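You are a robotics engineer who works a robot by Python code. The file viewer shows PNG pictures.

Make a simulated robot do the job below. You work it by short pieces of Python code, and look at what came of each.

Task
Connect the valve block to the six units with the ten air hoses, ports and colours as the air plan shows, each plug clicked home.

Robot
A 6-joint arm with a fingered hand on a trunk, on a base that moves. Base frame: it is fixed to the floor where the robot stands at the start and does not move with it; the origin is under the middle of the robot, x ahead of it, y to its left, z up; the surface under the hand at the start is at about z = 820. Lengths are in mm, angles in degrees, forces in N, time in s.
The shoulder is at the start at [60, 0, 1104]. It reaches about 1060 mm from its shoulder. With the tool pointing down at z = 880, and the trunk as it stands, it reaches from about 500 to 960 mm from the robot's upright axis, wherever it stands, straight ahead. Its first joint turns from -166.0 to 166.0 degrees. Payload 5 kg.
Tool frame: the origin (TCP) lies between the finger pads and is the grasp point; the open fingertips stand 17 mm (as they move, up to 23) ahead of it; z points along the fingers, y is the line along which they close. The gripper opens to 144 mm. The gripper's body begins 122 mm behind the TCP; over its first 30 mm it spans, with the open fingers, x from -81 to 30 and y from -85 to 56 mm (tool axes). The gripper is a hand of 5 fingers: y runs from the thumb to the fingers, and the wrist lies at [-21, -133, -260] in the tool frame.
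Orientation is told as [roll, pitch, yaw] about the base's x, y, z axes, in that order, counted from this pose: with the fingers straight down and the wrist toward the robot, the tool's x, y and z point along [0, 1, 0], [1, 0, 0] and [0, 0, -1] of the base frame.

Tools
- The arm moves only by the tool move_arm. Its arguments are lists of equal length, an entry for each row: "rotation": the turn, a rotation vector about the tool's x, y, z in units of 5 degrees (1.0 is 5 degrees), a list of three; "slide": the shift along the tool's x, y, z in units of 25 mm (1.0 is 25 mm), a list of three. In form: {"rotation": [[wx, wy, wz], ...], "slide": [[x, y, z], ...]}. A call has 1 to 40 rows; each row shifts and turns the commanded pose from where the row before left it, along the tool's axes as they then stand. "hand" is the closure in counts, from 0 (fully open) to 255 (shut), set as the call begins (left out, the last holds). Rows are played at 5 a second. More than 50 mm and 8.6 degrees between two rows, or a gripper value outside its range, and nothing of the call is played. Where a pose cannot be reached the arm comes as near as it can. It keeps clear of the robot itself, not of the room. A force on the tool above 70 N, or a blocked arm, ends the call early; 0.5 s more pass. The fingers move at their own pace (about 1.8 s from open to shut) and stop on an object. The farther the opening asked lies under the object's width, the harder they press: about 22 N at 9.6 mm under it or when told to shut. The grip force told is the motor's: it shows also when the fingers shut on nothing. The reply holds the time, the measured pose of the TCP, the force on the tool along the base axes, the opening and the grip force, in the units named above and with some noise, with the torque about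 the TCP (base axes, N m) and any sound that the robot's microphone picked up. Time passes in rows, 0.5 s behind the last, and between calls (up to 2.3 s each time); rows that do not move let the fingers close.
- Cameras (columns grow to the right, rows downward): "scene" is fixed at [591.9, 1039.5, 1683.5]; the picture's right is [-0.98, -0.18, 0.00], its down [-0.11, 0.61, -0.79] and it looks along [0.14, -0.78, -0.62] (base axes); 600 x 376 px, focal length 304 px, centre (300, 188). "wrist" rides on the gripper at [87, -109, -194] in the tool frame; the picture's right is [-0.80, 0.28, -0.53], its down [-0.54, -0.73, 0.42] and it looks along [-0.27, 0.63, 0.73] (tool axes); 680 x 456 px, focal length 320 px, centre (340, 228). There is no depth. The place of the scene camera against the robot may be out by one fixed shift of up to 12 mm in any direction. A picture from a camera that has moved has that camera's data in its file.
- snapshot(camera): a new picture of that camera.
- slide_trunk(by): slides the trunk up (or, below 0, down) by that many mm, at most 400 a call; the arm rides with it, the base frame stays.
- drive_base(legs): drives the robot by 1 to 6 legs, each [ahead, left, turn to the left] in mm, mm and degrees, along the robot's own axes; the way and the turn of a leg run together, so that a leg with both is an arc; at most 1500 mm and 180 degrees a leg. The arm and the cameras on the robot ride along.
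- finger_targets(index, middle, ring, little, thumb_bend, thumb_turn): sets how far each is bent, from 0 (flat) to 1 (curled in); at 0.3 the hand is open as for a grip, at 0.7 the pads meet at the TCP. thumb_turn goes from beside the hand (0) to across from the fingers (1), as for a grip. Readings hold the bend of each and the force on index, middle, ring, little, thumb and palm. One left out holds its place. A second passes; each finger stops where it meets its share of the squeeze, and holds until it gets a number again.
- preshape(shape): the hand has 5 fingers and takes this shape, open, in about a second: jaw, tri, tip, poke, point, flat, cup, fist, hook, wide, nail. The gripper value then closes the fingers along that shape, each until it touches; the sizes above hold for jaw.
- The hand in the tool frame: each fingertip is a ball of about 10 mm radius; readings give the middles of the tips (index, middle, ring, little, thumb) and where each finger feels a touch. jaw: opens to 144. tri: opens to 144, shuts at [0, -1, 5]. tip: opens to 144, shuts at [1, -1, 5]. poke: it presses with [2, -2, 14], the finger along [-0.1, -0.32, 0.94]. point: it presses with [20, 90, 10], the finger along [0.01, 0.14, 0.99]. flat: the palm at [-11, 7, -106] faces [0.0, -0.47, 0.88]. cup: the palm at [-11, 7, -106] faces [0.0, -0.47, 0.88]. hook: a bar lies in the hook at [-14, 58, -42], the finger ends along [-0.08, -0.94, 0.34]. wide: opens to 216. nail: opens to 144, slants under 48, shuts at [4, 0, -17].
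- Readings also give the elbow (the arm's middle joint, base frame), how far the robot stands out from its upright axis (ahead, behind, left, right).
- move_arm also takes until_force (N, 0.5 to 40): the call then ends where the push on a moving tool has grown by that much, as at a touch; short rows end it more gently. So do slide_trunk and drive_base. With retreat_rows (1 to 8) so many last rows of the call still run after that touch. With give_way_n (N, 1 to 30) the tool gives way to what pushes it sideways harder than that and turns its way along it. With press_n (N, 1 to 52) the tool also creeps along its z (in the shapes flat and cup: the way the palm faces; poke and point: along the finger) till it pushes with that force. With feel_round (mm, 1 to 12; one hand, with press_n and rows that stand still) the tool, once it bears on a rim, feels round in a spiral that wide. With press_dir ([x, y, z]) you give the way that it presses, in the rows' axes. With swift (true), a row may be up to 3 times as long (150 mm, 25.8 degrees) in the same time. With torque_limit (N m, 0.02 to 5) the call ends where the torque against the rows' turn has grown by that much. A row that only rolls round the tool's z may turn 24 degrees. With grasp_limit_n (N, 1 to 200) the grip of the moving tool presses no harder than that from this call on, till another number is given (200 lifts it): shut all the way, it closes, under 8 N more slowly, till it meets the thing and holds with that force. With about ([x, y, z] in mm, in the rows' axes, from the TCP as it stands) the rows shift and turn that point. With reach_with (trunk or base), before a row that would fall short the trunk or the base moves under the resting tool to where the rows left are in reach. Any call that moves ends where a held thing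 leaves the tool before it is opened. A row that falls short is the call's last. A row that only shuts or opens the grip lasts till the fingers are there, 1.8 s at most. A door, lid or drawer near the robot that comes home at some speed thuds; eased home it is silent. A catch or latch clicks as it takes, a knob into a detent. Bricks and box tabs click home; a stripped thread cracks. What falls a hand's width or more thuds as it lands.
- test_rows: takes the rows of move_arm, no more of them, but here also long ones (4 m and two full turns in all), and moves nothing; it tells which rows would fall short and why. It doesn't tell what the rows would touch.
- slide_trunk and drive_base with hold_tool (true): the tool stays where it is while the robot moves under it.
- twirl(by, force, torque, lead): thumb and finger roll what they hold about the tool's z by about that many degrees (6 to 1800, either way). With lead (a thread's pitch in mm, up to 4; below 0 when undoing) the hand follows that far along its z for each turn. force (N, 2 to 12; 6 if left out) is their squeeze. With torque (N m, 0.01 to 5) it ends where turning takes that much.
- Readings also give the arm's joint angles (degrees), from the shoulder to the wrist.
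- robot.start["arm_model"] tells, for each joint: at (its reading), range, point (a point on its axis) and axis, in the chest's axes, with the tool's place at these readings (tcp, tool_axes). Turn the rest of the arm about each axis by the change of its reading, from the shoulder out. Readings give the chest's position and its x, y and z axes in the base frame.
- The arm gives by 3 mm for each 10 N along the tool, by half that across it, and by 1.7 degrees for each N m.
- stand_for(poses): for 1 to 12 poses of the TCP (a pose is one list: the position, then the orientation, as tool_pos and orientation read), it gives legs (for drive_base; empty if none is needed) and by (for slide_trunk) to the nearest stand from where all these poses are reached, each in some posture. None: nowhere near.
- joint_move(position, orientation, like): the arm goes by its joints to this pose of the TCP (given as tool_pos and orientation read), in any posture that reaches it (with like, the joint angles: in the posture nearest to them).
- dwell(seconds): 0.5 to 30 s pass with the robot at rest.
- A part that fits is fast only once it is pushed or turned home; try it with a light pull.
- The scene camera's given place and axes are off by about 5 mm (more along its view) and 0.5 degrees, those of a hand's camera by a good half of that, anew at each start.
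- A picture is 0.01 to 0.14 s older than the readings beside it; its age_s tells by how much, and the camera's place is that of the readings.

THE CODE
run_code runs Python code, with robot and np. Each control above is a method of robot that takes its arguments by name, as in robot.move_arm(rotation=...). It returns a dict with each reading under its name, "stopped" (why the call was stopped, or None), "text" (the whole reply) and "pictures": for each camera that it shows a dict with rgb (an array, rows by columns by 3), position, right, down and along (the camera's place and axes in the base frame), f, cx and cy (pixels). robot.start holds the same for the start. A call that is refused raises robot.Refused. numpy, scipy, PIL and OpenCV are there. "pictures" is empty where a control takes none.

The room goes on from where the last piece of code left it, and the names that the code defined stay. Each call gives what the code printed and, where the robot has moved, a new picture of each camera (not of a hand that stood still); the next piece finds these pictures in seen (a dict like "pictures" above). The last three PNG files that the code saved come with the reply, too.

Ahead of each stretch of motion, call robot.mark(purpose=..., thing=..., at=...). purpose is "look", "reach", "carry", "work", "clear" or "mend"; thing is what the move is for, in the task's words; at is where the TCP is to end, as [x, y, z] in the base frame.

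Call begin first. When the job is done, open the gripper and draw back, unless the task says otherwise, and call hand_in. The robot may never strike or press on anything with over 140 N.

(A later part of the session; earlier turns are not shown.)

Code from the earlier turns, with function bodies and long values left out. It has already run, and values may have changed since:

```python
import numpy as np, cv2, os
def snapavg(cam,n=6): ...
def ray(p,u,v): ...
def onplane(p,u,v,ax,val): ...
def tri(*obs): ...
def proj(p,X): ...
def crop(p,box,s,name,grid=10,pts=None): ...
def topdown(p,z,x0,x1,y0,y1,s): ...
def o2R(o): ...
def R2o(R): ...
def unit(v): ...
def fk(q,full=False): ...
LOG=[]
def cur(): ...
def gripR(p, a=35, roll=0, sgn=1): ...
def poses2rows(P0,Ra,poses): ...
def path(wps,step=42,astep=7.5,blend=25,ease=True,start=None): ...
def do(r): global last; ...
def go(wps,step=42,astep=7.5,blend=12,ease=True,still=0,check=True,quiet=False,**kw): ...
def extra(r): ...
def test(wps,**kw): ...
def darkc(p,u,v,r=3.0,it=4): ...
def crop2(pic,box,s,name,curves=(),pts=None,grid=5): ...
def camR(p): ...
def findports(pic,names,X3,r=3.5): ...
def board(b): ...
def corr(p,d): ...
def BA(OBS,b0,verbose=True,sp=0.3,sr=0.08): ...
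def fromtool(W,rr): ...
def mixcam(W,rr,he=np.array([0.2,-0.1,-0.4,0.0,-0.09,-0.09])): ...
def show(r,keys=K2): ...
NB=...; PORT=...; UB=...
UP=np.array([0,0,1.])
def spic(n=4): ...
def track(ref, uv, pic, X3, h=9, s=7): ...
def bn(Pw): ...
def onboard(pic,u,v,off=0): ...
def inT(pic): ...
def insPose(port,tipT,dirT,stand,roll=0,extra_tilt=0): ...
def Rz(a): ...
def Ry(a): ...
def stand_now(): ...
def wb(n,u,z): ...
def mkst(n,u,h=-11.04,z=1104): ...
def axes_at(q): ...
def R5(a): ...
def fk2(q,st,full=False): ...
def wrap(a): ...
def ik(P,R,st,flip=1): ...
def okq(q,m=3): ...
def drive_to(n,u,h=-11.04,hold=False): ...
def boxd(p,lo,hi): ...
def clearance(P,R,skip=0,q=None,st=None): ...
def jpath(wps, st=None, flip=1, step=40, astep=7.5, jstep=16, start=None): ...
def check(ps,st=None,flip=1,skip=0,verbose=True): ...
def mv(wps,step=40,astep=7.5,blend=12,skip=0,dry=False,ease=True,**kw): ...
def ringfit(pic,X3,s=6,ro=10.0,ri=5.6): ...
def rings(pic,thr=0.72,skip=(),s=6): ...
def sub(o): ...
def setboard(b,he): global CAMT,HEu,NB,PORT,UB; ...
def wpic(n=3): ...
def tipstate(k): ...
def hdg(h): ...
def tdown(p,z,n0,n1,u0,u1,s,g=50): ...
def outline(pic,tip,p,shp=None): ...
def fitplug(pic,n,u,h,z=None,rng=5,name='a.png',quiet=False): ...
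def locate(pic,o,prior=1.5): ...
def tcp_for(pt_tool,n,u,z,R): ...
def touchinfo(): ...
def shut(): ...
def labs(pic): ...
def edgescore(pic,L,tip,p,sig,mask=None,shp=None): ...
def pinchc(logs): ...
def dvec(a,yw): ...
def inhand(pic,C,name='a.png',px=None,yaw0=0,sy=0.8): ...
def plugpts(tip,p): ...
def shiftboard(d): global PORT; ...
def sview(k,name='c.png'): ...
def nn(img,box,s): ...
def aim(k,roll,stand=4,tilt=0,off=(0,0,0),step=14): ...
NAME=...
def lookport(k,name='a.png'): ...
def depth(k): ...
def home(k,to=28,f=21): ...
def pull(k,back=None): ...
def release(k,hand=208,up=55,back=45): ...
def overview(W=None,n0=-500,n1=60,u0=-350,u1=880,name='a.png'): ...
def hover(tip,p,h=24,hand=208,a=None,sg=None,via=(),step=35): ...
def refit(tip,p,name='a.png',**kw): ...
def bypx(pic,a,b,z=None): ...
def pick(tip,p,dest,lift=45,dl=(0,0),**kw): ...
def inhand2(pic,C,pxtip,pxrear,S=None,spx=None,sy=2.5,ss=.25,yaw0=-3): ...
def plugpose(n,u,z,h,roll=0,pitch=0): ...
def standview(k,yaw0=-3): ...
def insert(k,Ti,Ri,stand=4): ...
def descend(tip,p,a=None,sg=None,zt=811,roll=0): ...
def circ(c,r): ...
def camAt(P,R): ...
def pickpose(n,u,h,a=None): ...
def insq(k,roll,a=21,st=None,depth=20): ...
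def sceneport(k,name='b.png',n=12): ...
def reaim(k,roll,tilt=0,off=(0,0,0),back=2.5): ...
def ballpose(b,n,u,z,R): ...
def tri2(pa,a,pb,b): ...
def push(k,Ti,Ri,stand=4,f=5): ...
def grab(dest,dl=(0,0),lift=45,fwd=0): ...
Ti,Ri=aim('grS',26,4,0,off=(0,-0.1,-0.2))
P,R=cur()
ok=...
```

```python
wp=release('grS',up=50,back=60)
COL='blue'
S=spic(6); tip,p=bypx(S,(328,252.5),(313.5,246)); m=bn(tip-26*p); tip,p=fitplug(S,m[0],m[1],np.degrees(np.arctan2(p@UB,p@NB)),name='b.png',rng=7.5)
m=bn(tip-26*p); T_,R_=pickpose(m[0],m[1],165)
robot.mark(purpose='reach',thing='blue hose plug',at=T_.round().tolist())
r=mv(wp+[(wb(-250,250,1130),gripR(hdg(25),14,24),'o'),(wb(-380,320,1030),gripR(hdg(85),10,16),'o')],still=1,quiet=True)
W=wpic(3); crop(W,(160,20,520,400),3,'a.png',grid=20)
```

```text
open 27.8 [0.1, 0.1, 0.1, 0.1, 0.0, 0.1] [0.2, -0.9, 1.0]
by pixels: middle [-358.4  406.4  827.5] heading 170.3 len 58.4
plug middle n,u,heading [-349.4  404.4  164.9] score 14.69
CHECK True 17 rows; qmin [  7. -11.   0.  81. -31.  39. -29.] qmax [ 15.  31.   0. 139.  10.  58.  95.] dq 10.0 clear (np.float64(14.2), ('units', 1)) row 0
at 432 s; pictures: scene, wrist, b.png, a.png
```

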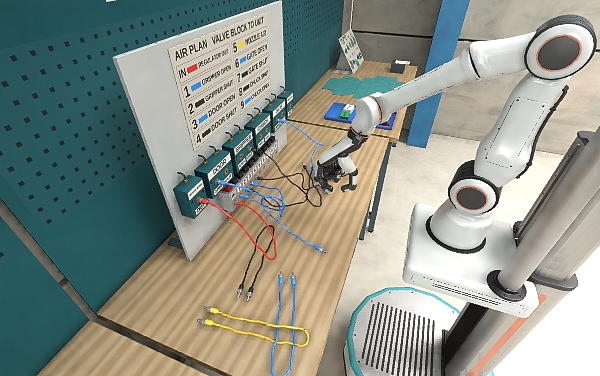

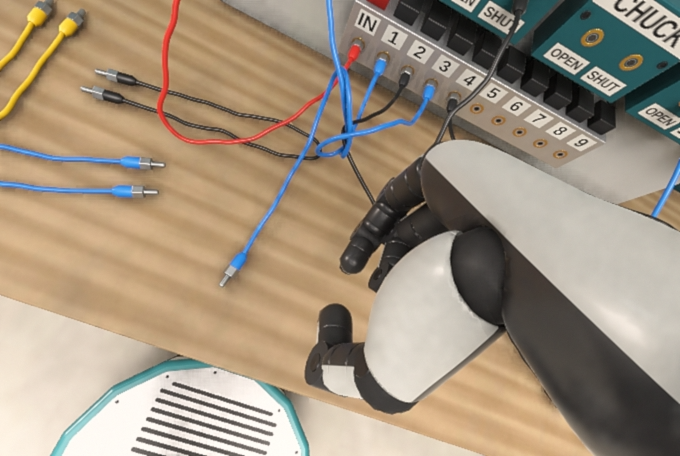

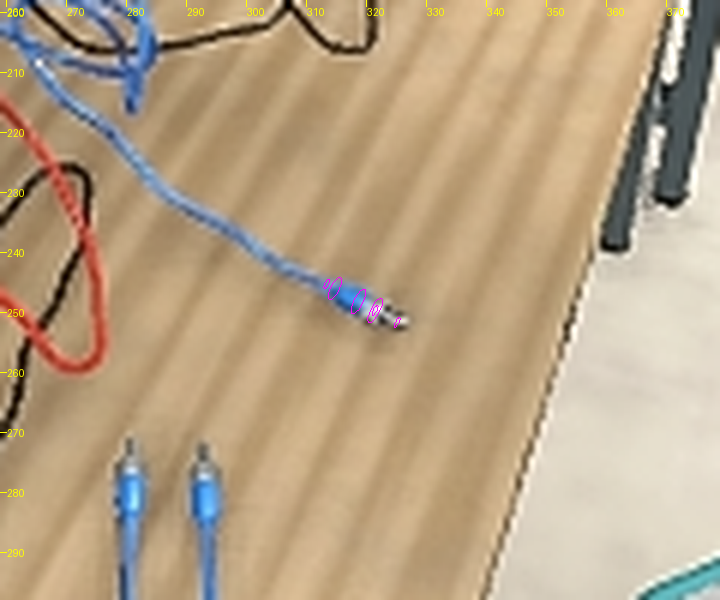

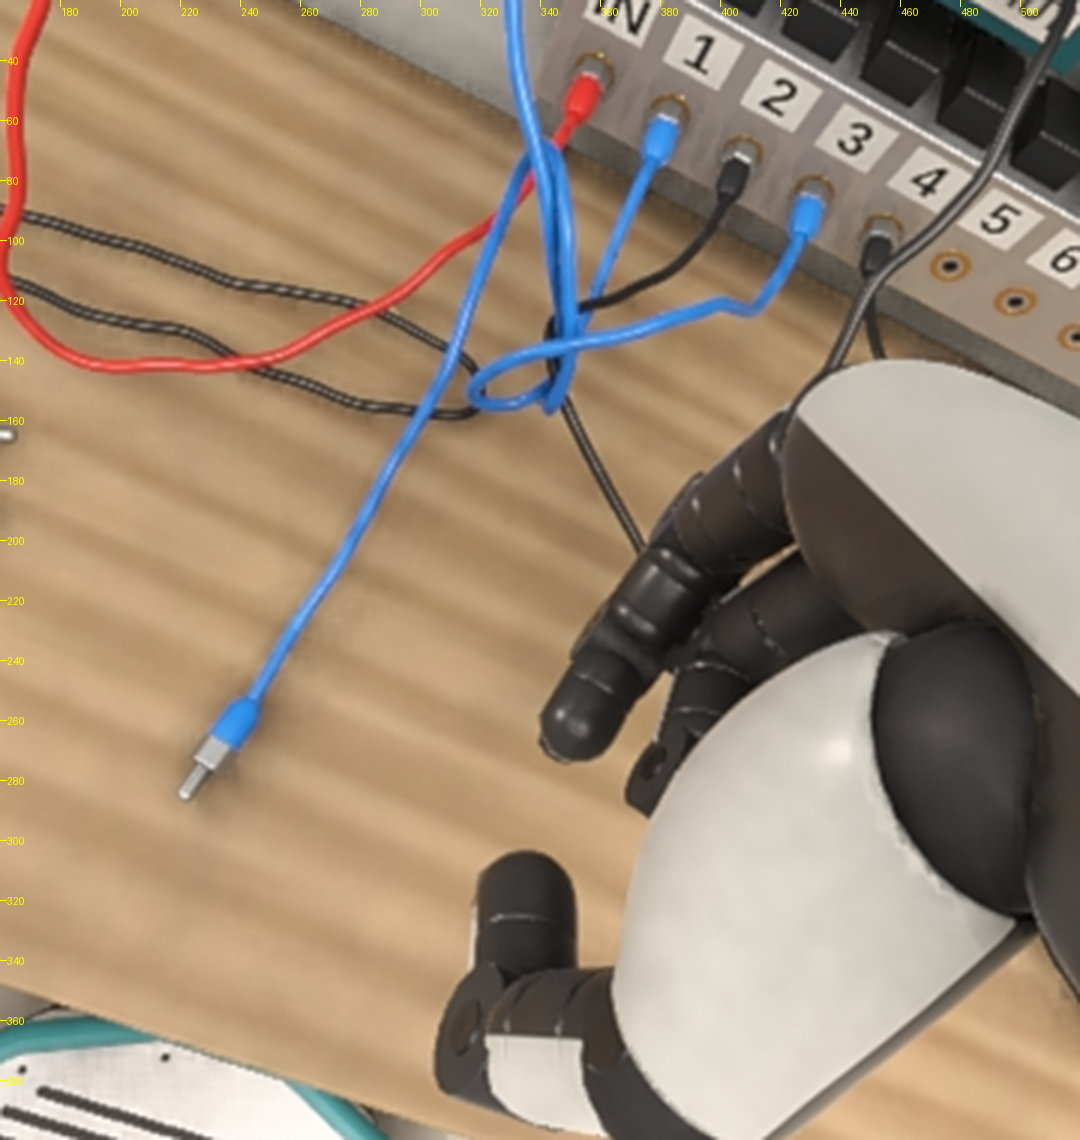

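```python
tip,p=bypx(W['raw'],(221,286),(245,251.5))
r=hover(tip,p,via=[(wb(-365,380,950),gripR(hdg(135),18,5),'o')])
W,tip,p=refit(tip,p,rng=7.5)
```

```text
by pixels: middle [-355.5  408.7  827.5] heading 170.3 len 52.4
CHECK True 14 rows; qmin [   9.   -9.    0.  107.   12.   41. -134.] qmax [ 15.  42.   0. 138.  38.  72. -35.] dq 11.0 clear (np.float64(24.2), ('table', 1)) row 13
plug middle n,u,heading [-357.1  409.5  168. ] score 11.84
at 435 s; pictures: scene, wrist, a.png
```

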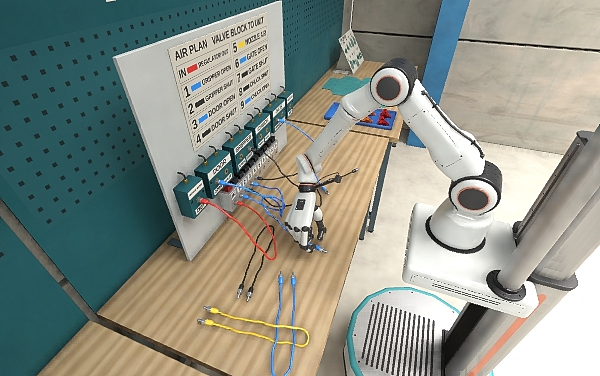

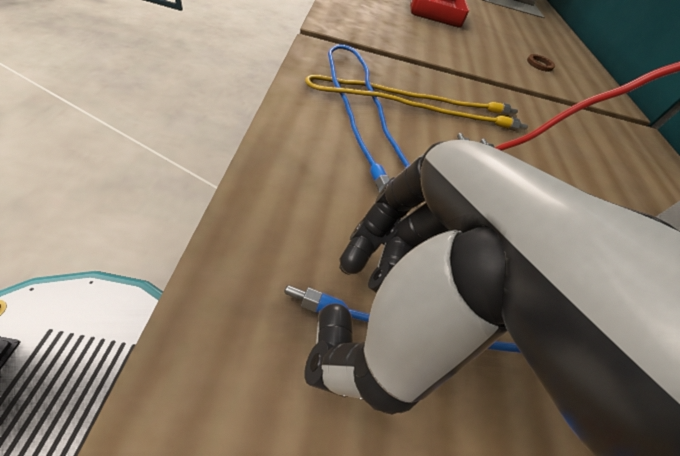

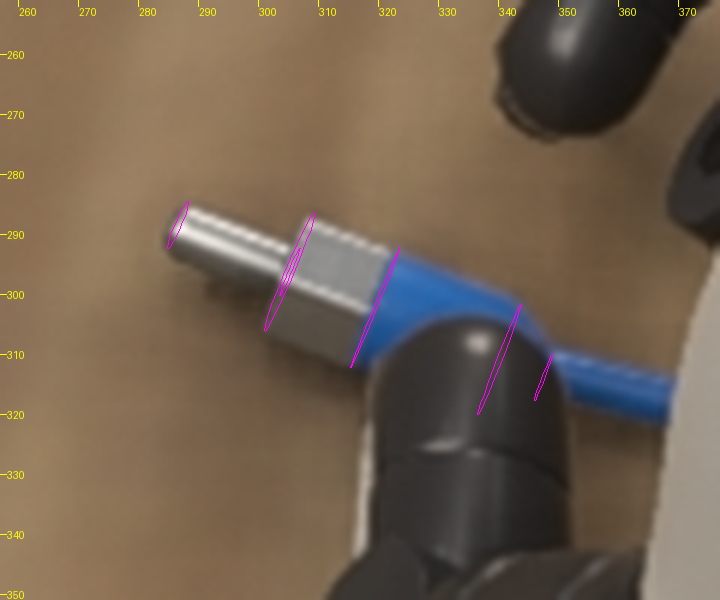

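```python
r=pick(tip,p,'grO',lift=45,dl=(3,0))
W=wpic(); C=pinchc(LOG[-1:]); t,d=inhand(W,C,yaw0=0 if C[2]>-13 else -2.5); tipT,dirT=t,d
a0=np.degrees(np.arctan2(d[2],d[0])); ex=max(0,20-a0)
Ts,Rs=insPose(PORT['grO'],tipT,dirT,32,8,max(0,14-a0))
wp=[plugpose(-350,410,990,135,8,ex)+('o',),plugpose(-315,375,1100,92,20,ex)+('o',),plugpose(-235,325,1135,48,28,ex)+('o',),plugpose(-140,298,1105,12,16,ex/2)+('o',),(Ts,Rs,'o')]
print(mv(wp,step=32,astep=7.5,dry=True))
```

```text
clock: 437.7 | tool_pos: [650.8, 335.7, 815.6] | orientation: [22.2, -0.1, 67.2] | force: [0.5, 0.0, 0.9] | wrist_torque: [0.02, -0.02, -0.02] | grip_width: 27.8 | gripper_force: 0.0 | finger forces: [0.0, 0.0, 0.0, 0.1, 0.4, 0.0] | fingertips: [[2.6, 24.4, -15.8], [-13.0, -5.3, -67.4], [-35.0, -9.9, -78.8], [-52.3, -12.1, -88.2], [3.6, -25.2, -17.1]] | touch: [None, None, None, None, [-3.1, -16.4, -6.9]]
   >> stopped in row 5: the force on the tool changed by as much as was asked; the commanded pose now lies on the row's line, as far along as the tool got
   touch at [None, None, None, None, [-344.0, 393.0, 821.0]]
clock: 439.8 | tool_pos: [651.9, 334.6, 815.4] | orientation: [22.1, -0.2, 67.1] | force: [0.7, -0.6, 3.5] | mean force: [0.12, -0.2, 2.67] | wrist_torque: [0.02, -0.03, -0.03] | grip_width: 6.7 | gripper_force: 16.1 | finger forces: [12.7, 0.0, 0.0, 0.0, 11.8, 0.0] | fingertips: [[5.6, 11.6, -15.5], [-11.5, -3.9, -77.9], [-35.9, -7.9, -88.0], [-52.3, -8.6, -95.5], [4.0, -16.8, -19.0]] | touch: [[7.2, 4.8, -10.6], None, None, None, [7.3, -9.8, -10.1]]
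   touch at [[-346.0, 414.0, 828.0], None, None, None, [-349.0, 400.0, 827.0]]
clock: 441.3 | tool_pos: [654.0, 333.8, 858.4] | orientation: [22.1, -0.1, 67.2] | force: [0.3, 0.4, -0.5] | wrist_torque: [-0.02, -0.02, -0.03] | grip_width: 6.2 | gripper_force: 10.1 | finger forces: [8.1, 0.0, 0.0, 0.1, 8.2, 0.0] | fingertips: [[5.0, 11.8, -16.4], [-11.3, -2.5, -83.2], [-35.5, -7.2, -93.0], [-52.5, -7.7, -100.3], [4.1, -15.4, -18.1]] | touch: [[3.9, 5.2, -12.7], None, None, None, [5.0, -9.3, -10.9]]
in hand: tip [40.3 -2.1 -1.8] station,angle,yaw,dy,dz [37.3 15.3  0.  -0.   0.1] C [  4.4  -2.1 -11.8] score 11.39 px [289.3 270.8] [356.1 300.4]
CHECK True 25 rows; qmin [  -5.   -1.    0.   85.  -55.   55. -128.] qmax [ 11.  37.   0. 125.  32.  70. 100.] dq 13.0 clear (np.float64(57.8), ('table', 1)) row 0
True
at 441 s; pictures: scene, wrist, a.png
```

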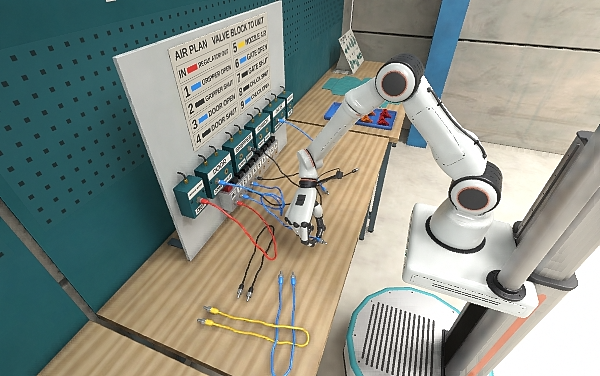

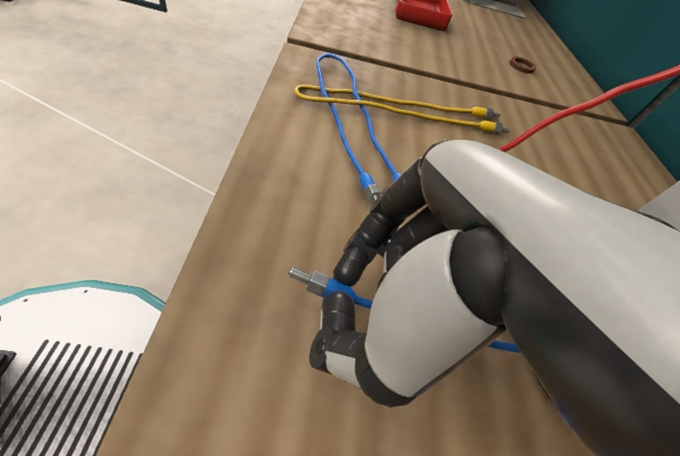

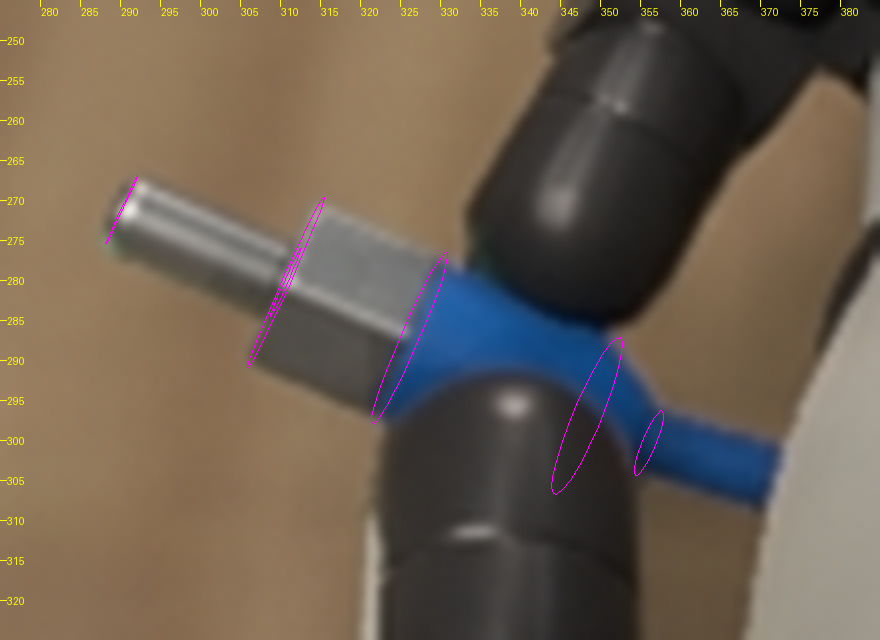

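```python
r=mv(wp,step=32,astep=7.5,still=2)
W,S,box,dd,t,d=standview('grO',0)
```

```text
CHECK True 25 rows; qmin [  -5.   -1.    0.   85.  -55.   55. -128.] qmax [ 11.  37.   0. 125.  32.  70. 100.] dq 13.0 clear (np.float64(57.8), ('table', 1)) row 0
clock: 447.7 | tool_pos: [896.1, 171.1, 1061.5] | orientation: [15.5, 7.7, -100.6] | force: [-0.4, 0.4, -0.4] | mean force: [0.42, 0.22, -0.2] | wrist_torque: [0.0, 0.02, -0.01] | grip_width: 4.4 | gripper_force: 9.7 | finger forces: [9.6, 0.0, 0.0, 0.1, 10.3, 0.1] | fingertips: [[5.5, 12.9, -16.1], [-12.0, -3.2, -83.3], [-36.1, -6.4, -94.6], [-52.7, -7.7, -101.6], [4.1, -15.4, -18.1]] | touch: [[3.9, 5.4, -11.5], None, None, None, [1.1, -10.0, -9.4]]
    doS [ 1.2 -1.5] 0.78    grO [ 0.5 -0.5] 0.7
board offset [-0.  -0.7 -0.6]
in hand: tip [40.2 -2.3 -1.9] station,angle,yaw,dy,dz [38.7 12.7  0.  -0.   0.1] C [  2.5  -2.3 -10.4] score 11.1 px [289.4 271.1] [355. 302.]
scene box (236, 149, 266, 165) x25; model tip at [322. 221.]
at 448 s; pictures: scene, wrist, a.png, b.png
```

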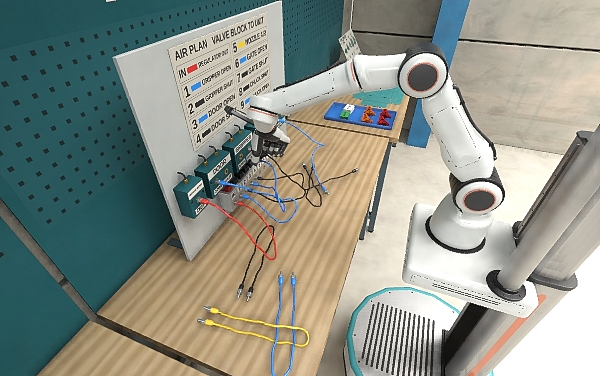

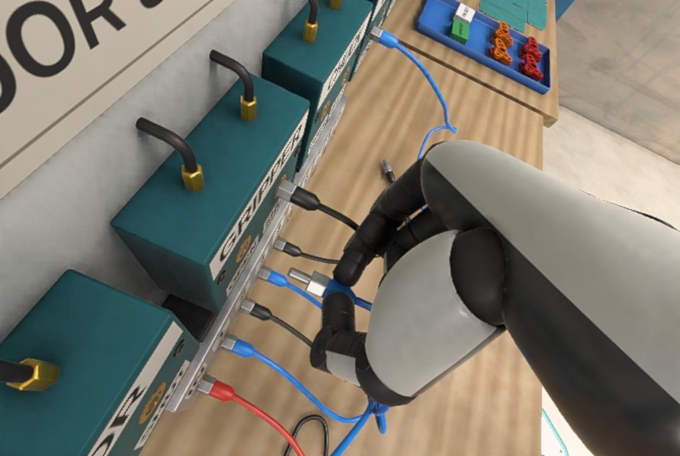

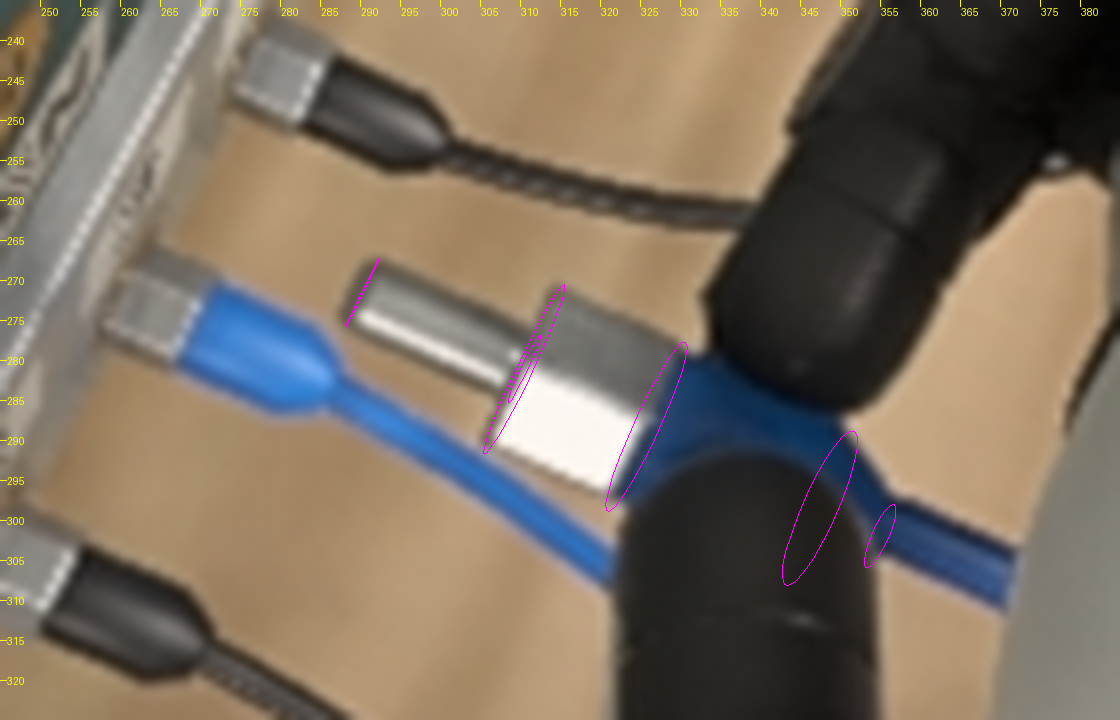

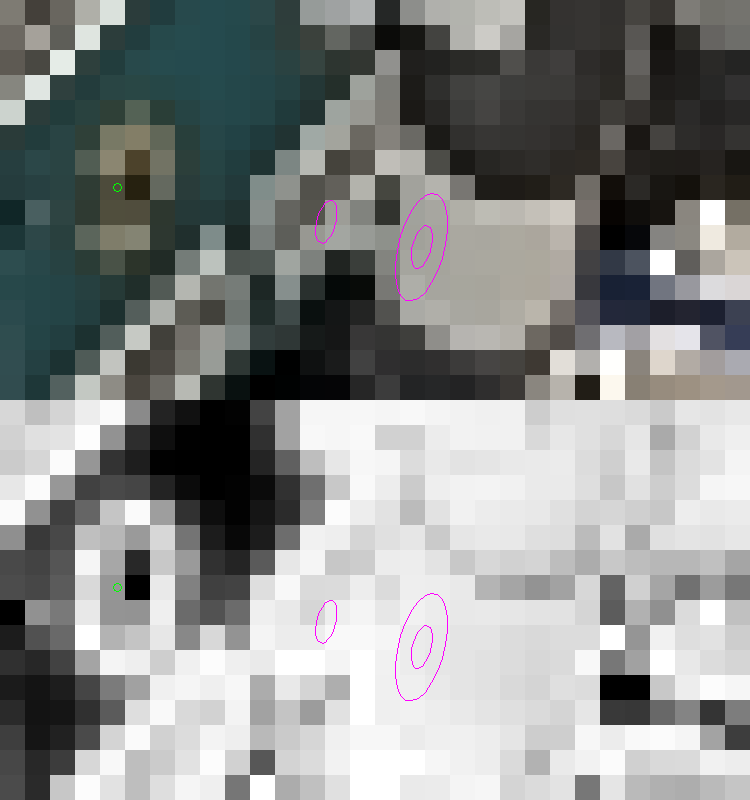

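```python
t,d=inhand(W,np.array([2.5,-1.7,-9.9]),name=None,px=[np.array([289.3,271.0]),np.array([355.3,301.5])],yaw0=0,sy=0.3)
tipT,dirT=t,d
def push(k,Ti,Ri,stand=4,f=5):
    P,R=cur(); e=(Ti+Ri@tipT)-(P+R@tipT); e=e-NB*(e@NB); e=e*min(1,2.4/np.linalg.norm(e))*.6
    r=go([(P+e+1.5*NB,R),(P+e+(stand+13)*NB,R)],step=3,blend=0,ease=False,until_force=f); tipstate(k); return r
def aim(k,roll,stand=4,tilt=0,off=(0,0,0),step=14):
    Ti,Ri=insPose(PORT[k]+off[0]*NB+off[1]*UB+off[2]*UP,tipT,dirT,stand,roll,tilt)
    robot.mark(purpose='work',thing=f'{COL} hose plug into {NAME[k]}',at=(Ti+(17+stand)*NB).round().tolist())
    print('clear at depth',clearance(Ti+(21+stand)*NB,Ri,2))
    P,R=cur(); s0=(Ti-P)@NB
    w=[(Ti-.35*s0*NB,Ri),(Ti,Ri)] if s0>8 else [(Ti,Ri)]
    r=go(w,step=step,blend=6,still=1,quiet=True); tipstate(k); return Ti,Ri
Ti,Ri=aim('grO',8,4,1.0,off=(0,-0.5,-0.6))
ok=insert('grO',Ti,Ri); print(ok)
W=lookport('grO')
if ok: ok=pull('grO')
```

```text
in hand: tip [40.  -1.7 -1. ] station,angle,yaw,dy,dz [38.6 13.5  0.  -0.  -0.1] C [ 2.5 -1.7 -9.9] score -0.08 px [289.3 271. ] [355.1 301.3]
clear at depth (np.float64(6.2), ('units', 3))
   tip [-3.  -2.2 -1.4] F [ 0.6  0.  -0.3]
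clock: 451.3 | tool_pos: [941.2, 161.0, 1059.8] | orientation: [14.5, 8.0, -100.9] | force: [-1.9, 0.2, -0.3] | wrist_torque: [0.03, -0.02, -0.01] | grip_width: 3.3 | gripper_force: 22.1 | finger forces: [20.5, 0.0, 0.1, 0.0, 20.4, 0.0] | fingertips: [[5.5, 12.9, -16.1], [-12.0, -3.2, -83.3], [-36.1, -6.4, -94.6], [-52.7, -7.7, -101.6], [3.0, -15.7, -16.9]] | touch: [[5.3, 5.3, -8.6], None, None, None, [3.7, -8.3, -8.5]]
   >> stopped in row 6: the force on the tool changed by as much as was asked; the commanded pose now lies on the row's line, as far along as the tool got
   tip [11.1 -0.1  0.2] F [-1.9 -0.2 -0.3]
clock: 453.4 | tool_pos: [951.0, 159.5, 1059.4] | orientation: [14.5, 8.0, -101.3] | force: [-17.8, 3.0, 3.1] | wrist_torque: [-0.04, -0.2, -0.11] | grip_width: 3.5 | gripper_force: 22.0 | finger forces: [24.5, 0.0, 0.0, 0.1, 25.2, 0.0] | fingertips: [[5.5, 12.9, -16.1], [-12.0, -3.2, -83.3], [-36.1, -6.4, -94.6], [-52.7, -7.7, -101.6], [-1.2, -16.3, -17.9]] | touch: [[2.0, 5.8, -10.2], None, None, None, [-3.3, -8.5, -10.3]]
   >> heard: snap
   tip [21.   0.  -0.2] F [-18.   -0.4   3.1]
True
   tip [18.5 -0.7  0.4] F [ 9.3 -0.3  0.5]
   pull holds 9.3
at 455 s; pictures: scene, wrist, a.png
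```

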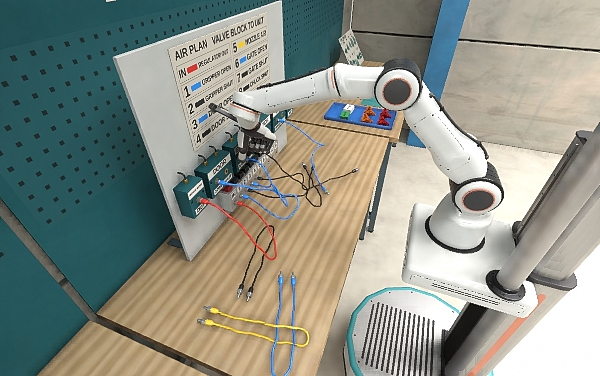

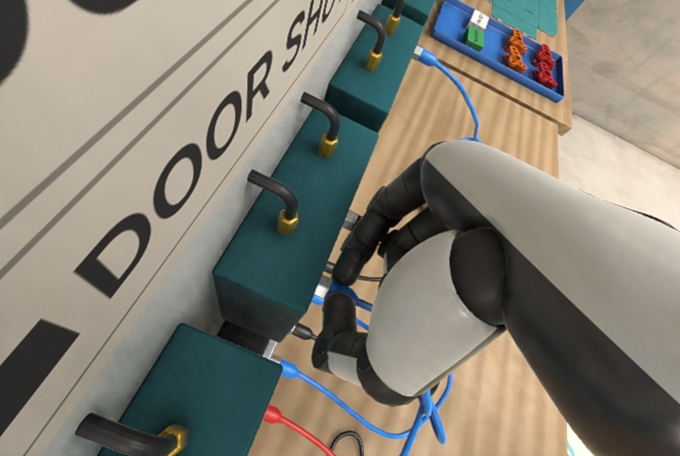

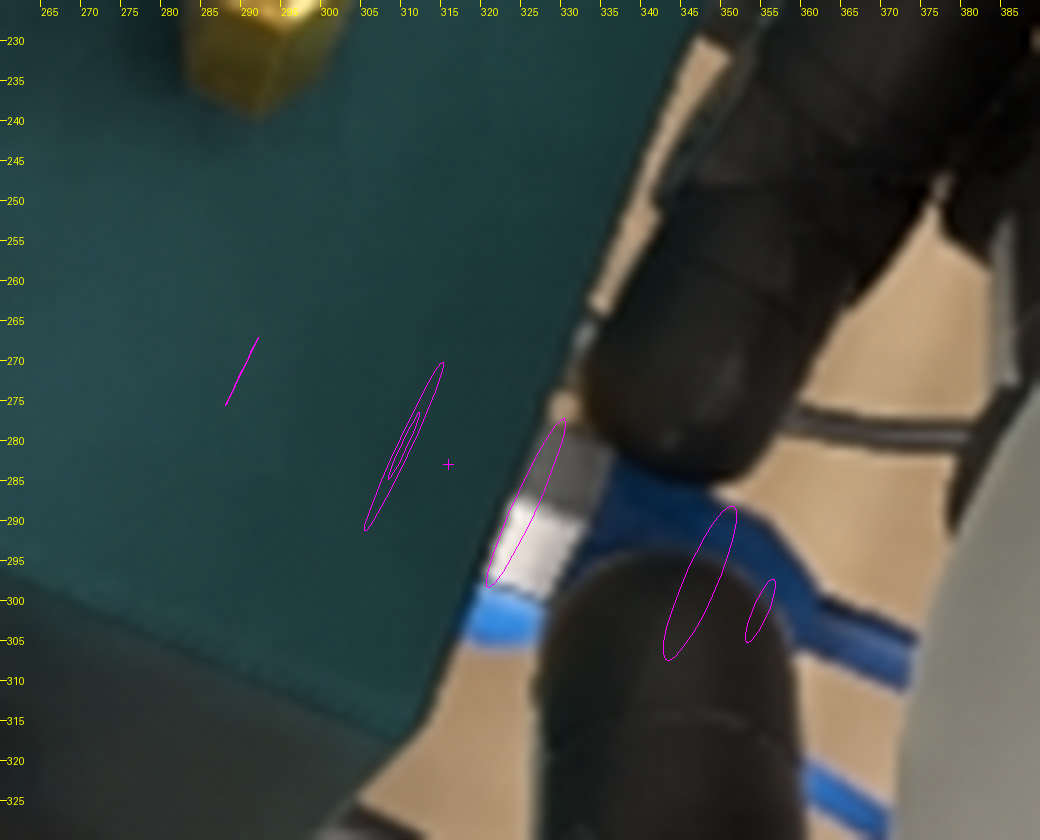

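```python
wp=release('grO',up=55,back=55)
COL='black'
S=spic(6); tip,p=bypx(S,(359.5,168.5),(351,172)); m=bn(tip-26*p)
T_,R_=pickpose(m[0],m[1],240)
robot.mark(purpose='reach',thing='black hose plug',at=T_.round().tolist())
print(ik(T_,R_,stand_now()).round(0))
r=mv(wp+[(wb(-250,200,1150),gripR(hdg(-15),14,8),'o'),(wb(-350,0,1050),gripR(hdg(-65),12,0),'o')],still=1,quiet=True)
W=wpic(3); S=overview(n0=-500,u0=-400,u1=600)
```

```text
open 9.2 [1.8, 0.0, 0.0, 0.0, 0.0, 0.0] [-0.9, 1.1, 1.7]
by pixels: middle [-361.9 -119.3  827.5] heading -126.2 len 53.8
[ 36.  70.   0.  55. -57. 112. 152.]
CHECK True 15 rows; qmin [ -5.   3.   0.  74. -63.  76.  92.] qmax [ 23.  36.   0. 109. -55.  95. 121.] dq 7.0 clear (np.float64(22.0), ('units', 1)) row 0
at 460 s; pictures: scene, wrist, a.png
```

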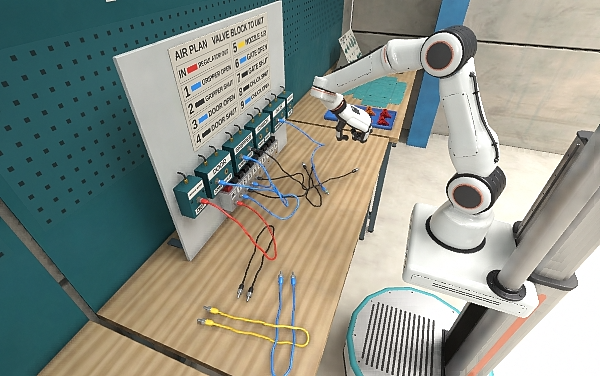

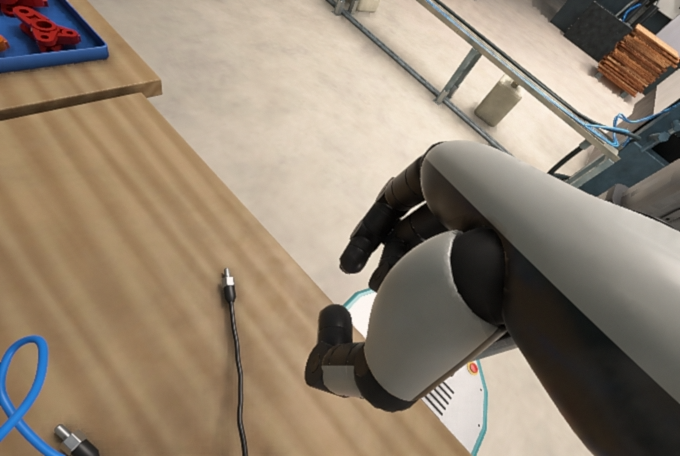

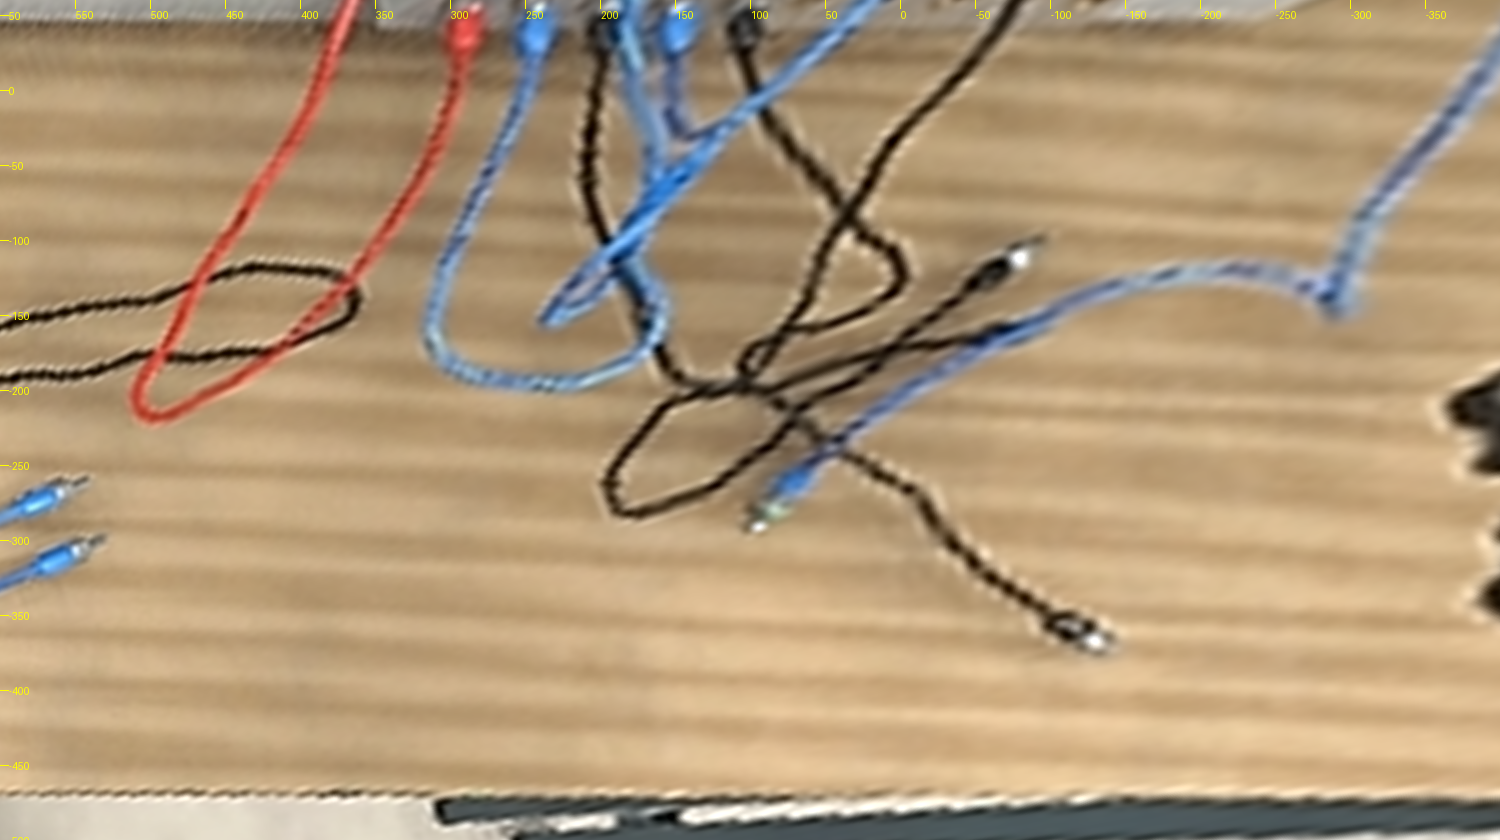

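```python
tip,p=bypx(W['raw'],(226,268),(231.5,302))
r=hover(tip,p,via=[(wb(-365,-90,950),gripR(hdg(-105),18,0),'o')])
W,tip,p=refit(tip,p,rng=7.5)
```

```text
by pixels: middle [-366.3 -114.5  827.5] heading -118.6 len 49.8
CHECK True 10 rows; qmin [ 24.  25.   0.  60. -63.  97. 123.] qmax [ 35.  66.   0.  98. -58. 112. 152.] dq 6.0 clear (np.float64(24.2), ('table', 1)) row 9
plug middle n,u,heading [-365.8 -112.9 -117.6] score 9.66
at 463 s; pictures: scene, wrist, a.png
```

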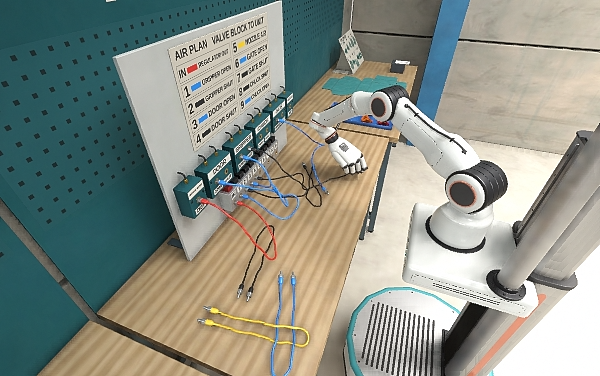

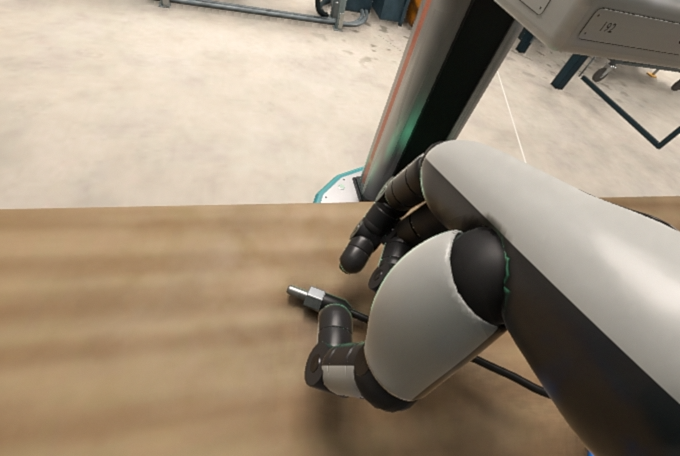

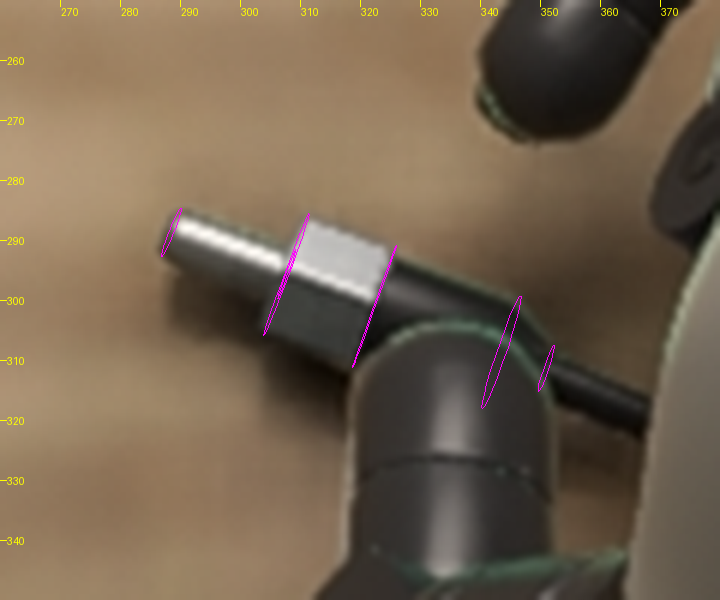

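```python
r=pick(tip,p,'doS',lift=45,dl=(0,5))
W=wpic(); C=pinchc(LOG[-1:]); t,d=inhand(W,C,yaw0=0 if C[2]>-13 else -2.5); tipT,dirT=t,d
a0=np.degrees(np.arctan2(d[2],d[0])); ex=max(0,26-a0)
wp=[plugpose(-345,-70,1010,-100,0,ex+5)+('o',),plugpose(-335,70,1180,-65,5,ex+12)+('o',),plugpose(-290,250,1220,-30,14,ex+8)+('o',)]
r=mv(wp,step=32,astep=7.5,quiet=True)
S=spic(2); crop(S,(180,100,400,280),5,'b.png',grid=20)
```

```text
clock: 464.9 | tool_pos: [537.5, -163.4, 814.0] | orientation: [21.7, 0.0, 141.4] | force: [0.1, 0.3, -0.8] | wrist_torque: [0.03, -0.01, 0.02] | grip_width: 25.3 | gripper_force: 9.0 | finger forces: [0.0, 0.1, 0.1, 0.0, 0.0, 0.0] | fingertips: [[3.9, 19.0, -18.6], [-13.0, -5.7, -71.1], [-34.8, -9.5, -82.9], [-51.4, -10.7, -92.6], [3.4, -20.4, -19.7]]
   >> stopped in row 5: the force on the tool changed by as much as was asked; the commanded pose now lies on the row's line, as far along as the tool got
   touch at []
clock: 467.6 | tool_pos: [537.7, -163.2, 813.5] | orientation: [21.7, 0.0, 141.4] | force: [-0.2, 0.8, 1.8] | mean force: [-0.68, 0.1, 2.59] | wrist_torque: [-0.04, -0.05, 0.0] | grip_width: 10.1 | gripper_force: 22.2 | finger forces: [18.3, 0.0, 0.0, 0.0, 18.8, 0.1] | fingertips: [[4.5, 14.2, -16.2], [-12.5, -3.0, -82.8], [-36.4, -6.9, -92.8], [-52.0, -8.8, -100.1], [2.1, -15.4, -19.3]] | touch: [[5.6, 7.0, -16.0], None, None, None, [3.5, -8.0, -18.5]]
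   touch at [[-368.0, -98.0, 830.0], None, None, None, [-354.0, -102.0, 832.0]]
clock: 469.0 | tool_pos: [537.7, -158.0, 858.8] | orientation: [21.7, 0.0, 141.5] | force: [1.3, 0.0, -0.9] | wrist_torque: [-0.02, 0.0, -0.01] | grip_width: 9.1 | gripper_force: 10.2 | finger forces: [8.9, 0.1, 0.1, 0.0, 8.9, 0.0] | fingertips: [[3.7, 14.7, -14.5], [-12.0, -2.8, -83.7], [-36.5, -5.2, -93.1], [-52.0, -8.8, -100.1], [3.4, -16.5, -17.5]] | touch: [[3.3, 7.4, -16.3], None, None, None, [3.1, -8.1, -18.6]]
in hand: tip [38.8 -1.9 -0.5] station,angle,yaw,dy,dz [39.5 25.8 -2.4  0.1 -0.3] C [  3.2  -0.3 -17.5] score 6.71 px [290.5 272.3] [361.1 293.4]
CHECK True 19 rows; qmin [-10. -11.   0.  67. -75.  83. 133.] qmax [ 33.  59.   0. 120. -59. 110. 152.] dq 6.0 clear (np.float64(60.1), ('table', 1)) row 0
at 474 s; pictures: scene, wrist, a.png, b.png
```

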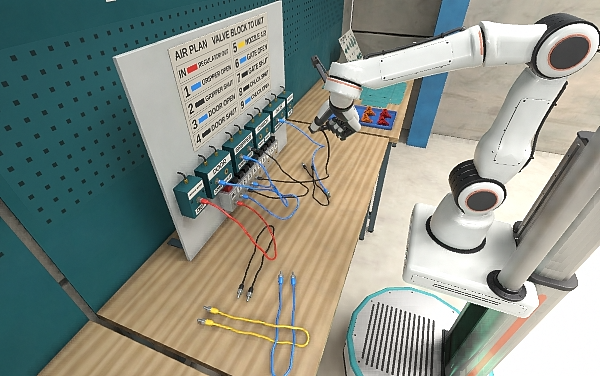

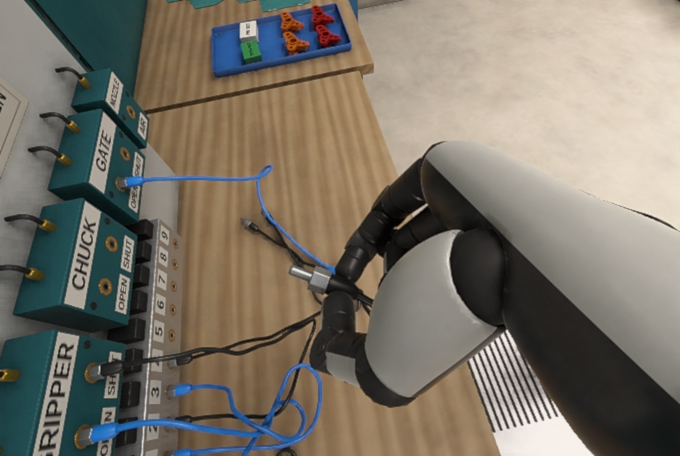

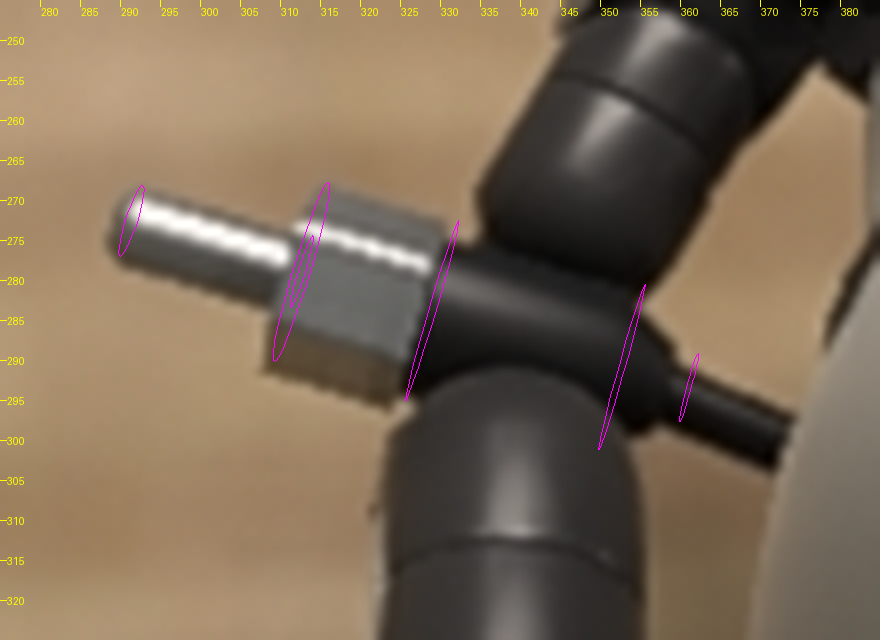

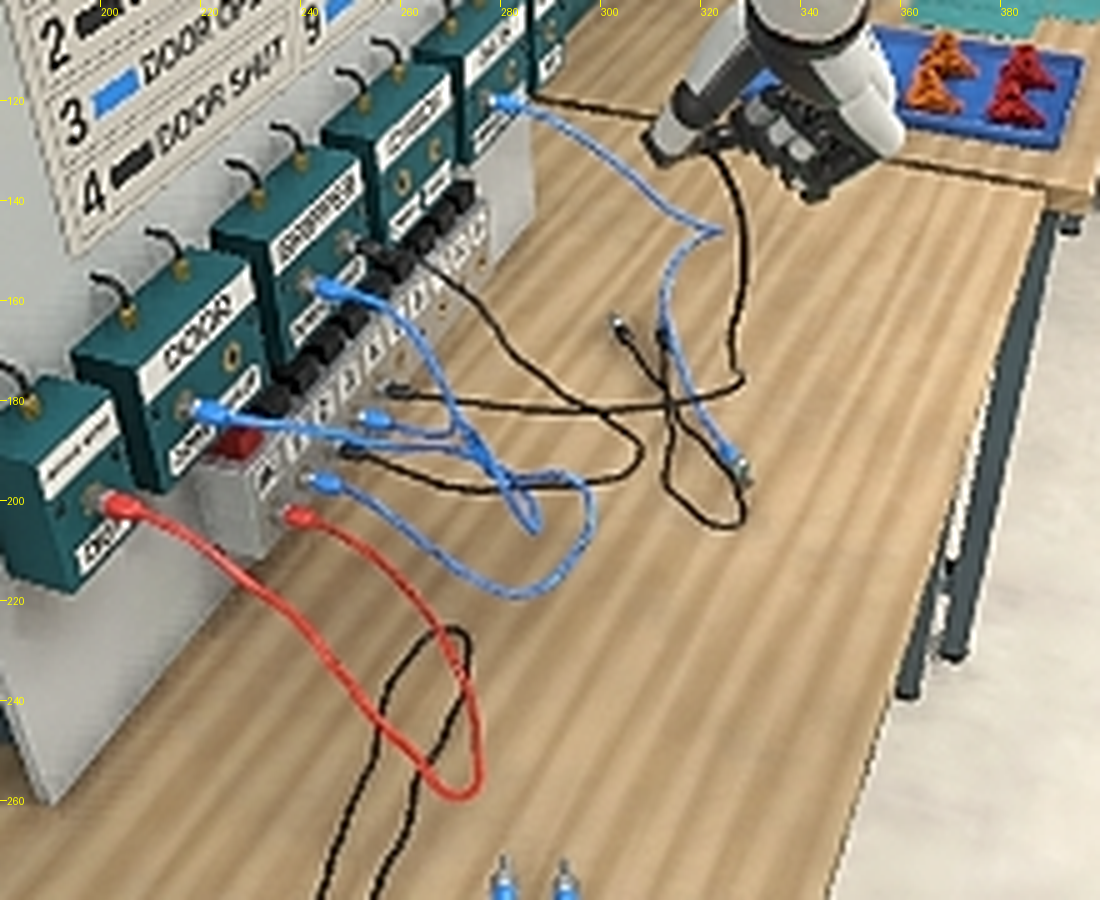

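```python
W=wpic(); C=pinchc(LOG[-1:]); t,d=inhand(W,C,yaw0=0 if C[2]>-13 else -2,name='c.png'); tipT,dirT=t,d
a0=np.degrees(np.arctan2(d[2],d[0]))
Ts,Rs=insPose(PORT['doS'],tipT,dirT,32,24,max(0,14-a0))
wp=[plugpose(-205,365,1165,-8,22,max(0,22-a0)+4)+('o',),plugpose(-120,392,1100,0,24,max(0,17-a0))+('o',),(Ts,Rs,'o')]
r=mv(wp,step=28,astep=6,still=2)
W,S,box,dd,t,d=standview('doS',0 if C[2]>-13 else -2)
```

```text
in hand: tip [41.  -1.5 -3.5] station,angle,yaw,dy,dz [39.2 20.1 -2.   0.1 -0.2] C [  4.2  -0.2 -16.8] score 7.43 px [289.8 268.8] [359.4 293.8]
CHECK True 13 rows; qmin [-12. -10.   0.  87. -63.  62. 105.] qmax [ -9.  28.   0. 119. -38.  82. 132.] dq 5.0 clear (np.float64(59.0), ('units', 1)) row 12
clock: 478.2 | tool_pos: [918.8, 274.2, 1053.1] | orientation: [19.2, 23.7, -103.0] | force: [-0.9, -0.2, -0.2] | mean force: [0.11, 0.02, -0.25] | wrist_torque: [-0.01, -0.03, -0.01] | grip_width: 9.4 | gripper_force: 10.1 | finger forces: [9.0, 0.0, 0.0, 0.1, 9.1, 0.1] | fingertips: [[4.3, 13.2, -15.8], [-11.9, -2.9, -82.6], [-36.5, -5.2, -93.1], [-52.7, -8.1, -100.2], [3.3, -17.0, -17.9]] | touch: [[4.5, 6.6, -15.6], None, None, None, [4.2, -7.8, -17.5]]
    doS [ 1.  -0.2] 0.74
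board offset [-0.5 -0.4 -0.1]
in hand: tip [39.6 -2.1 -1.4] station,angle,yaw,dy,dz [38.4 22.9 -2.1 -0.1  0.2] C [  4.4  -0.6 -16.6] score 8.45 px [290.  271.5] [360.1 294.8]
scene box (222, 166, 252, 182) x25; model tip at [318. 211.]
at 489 s; pictures: scene, wrist, c.png, a.png, b.png
```

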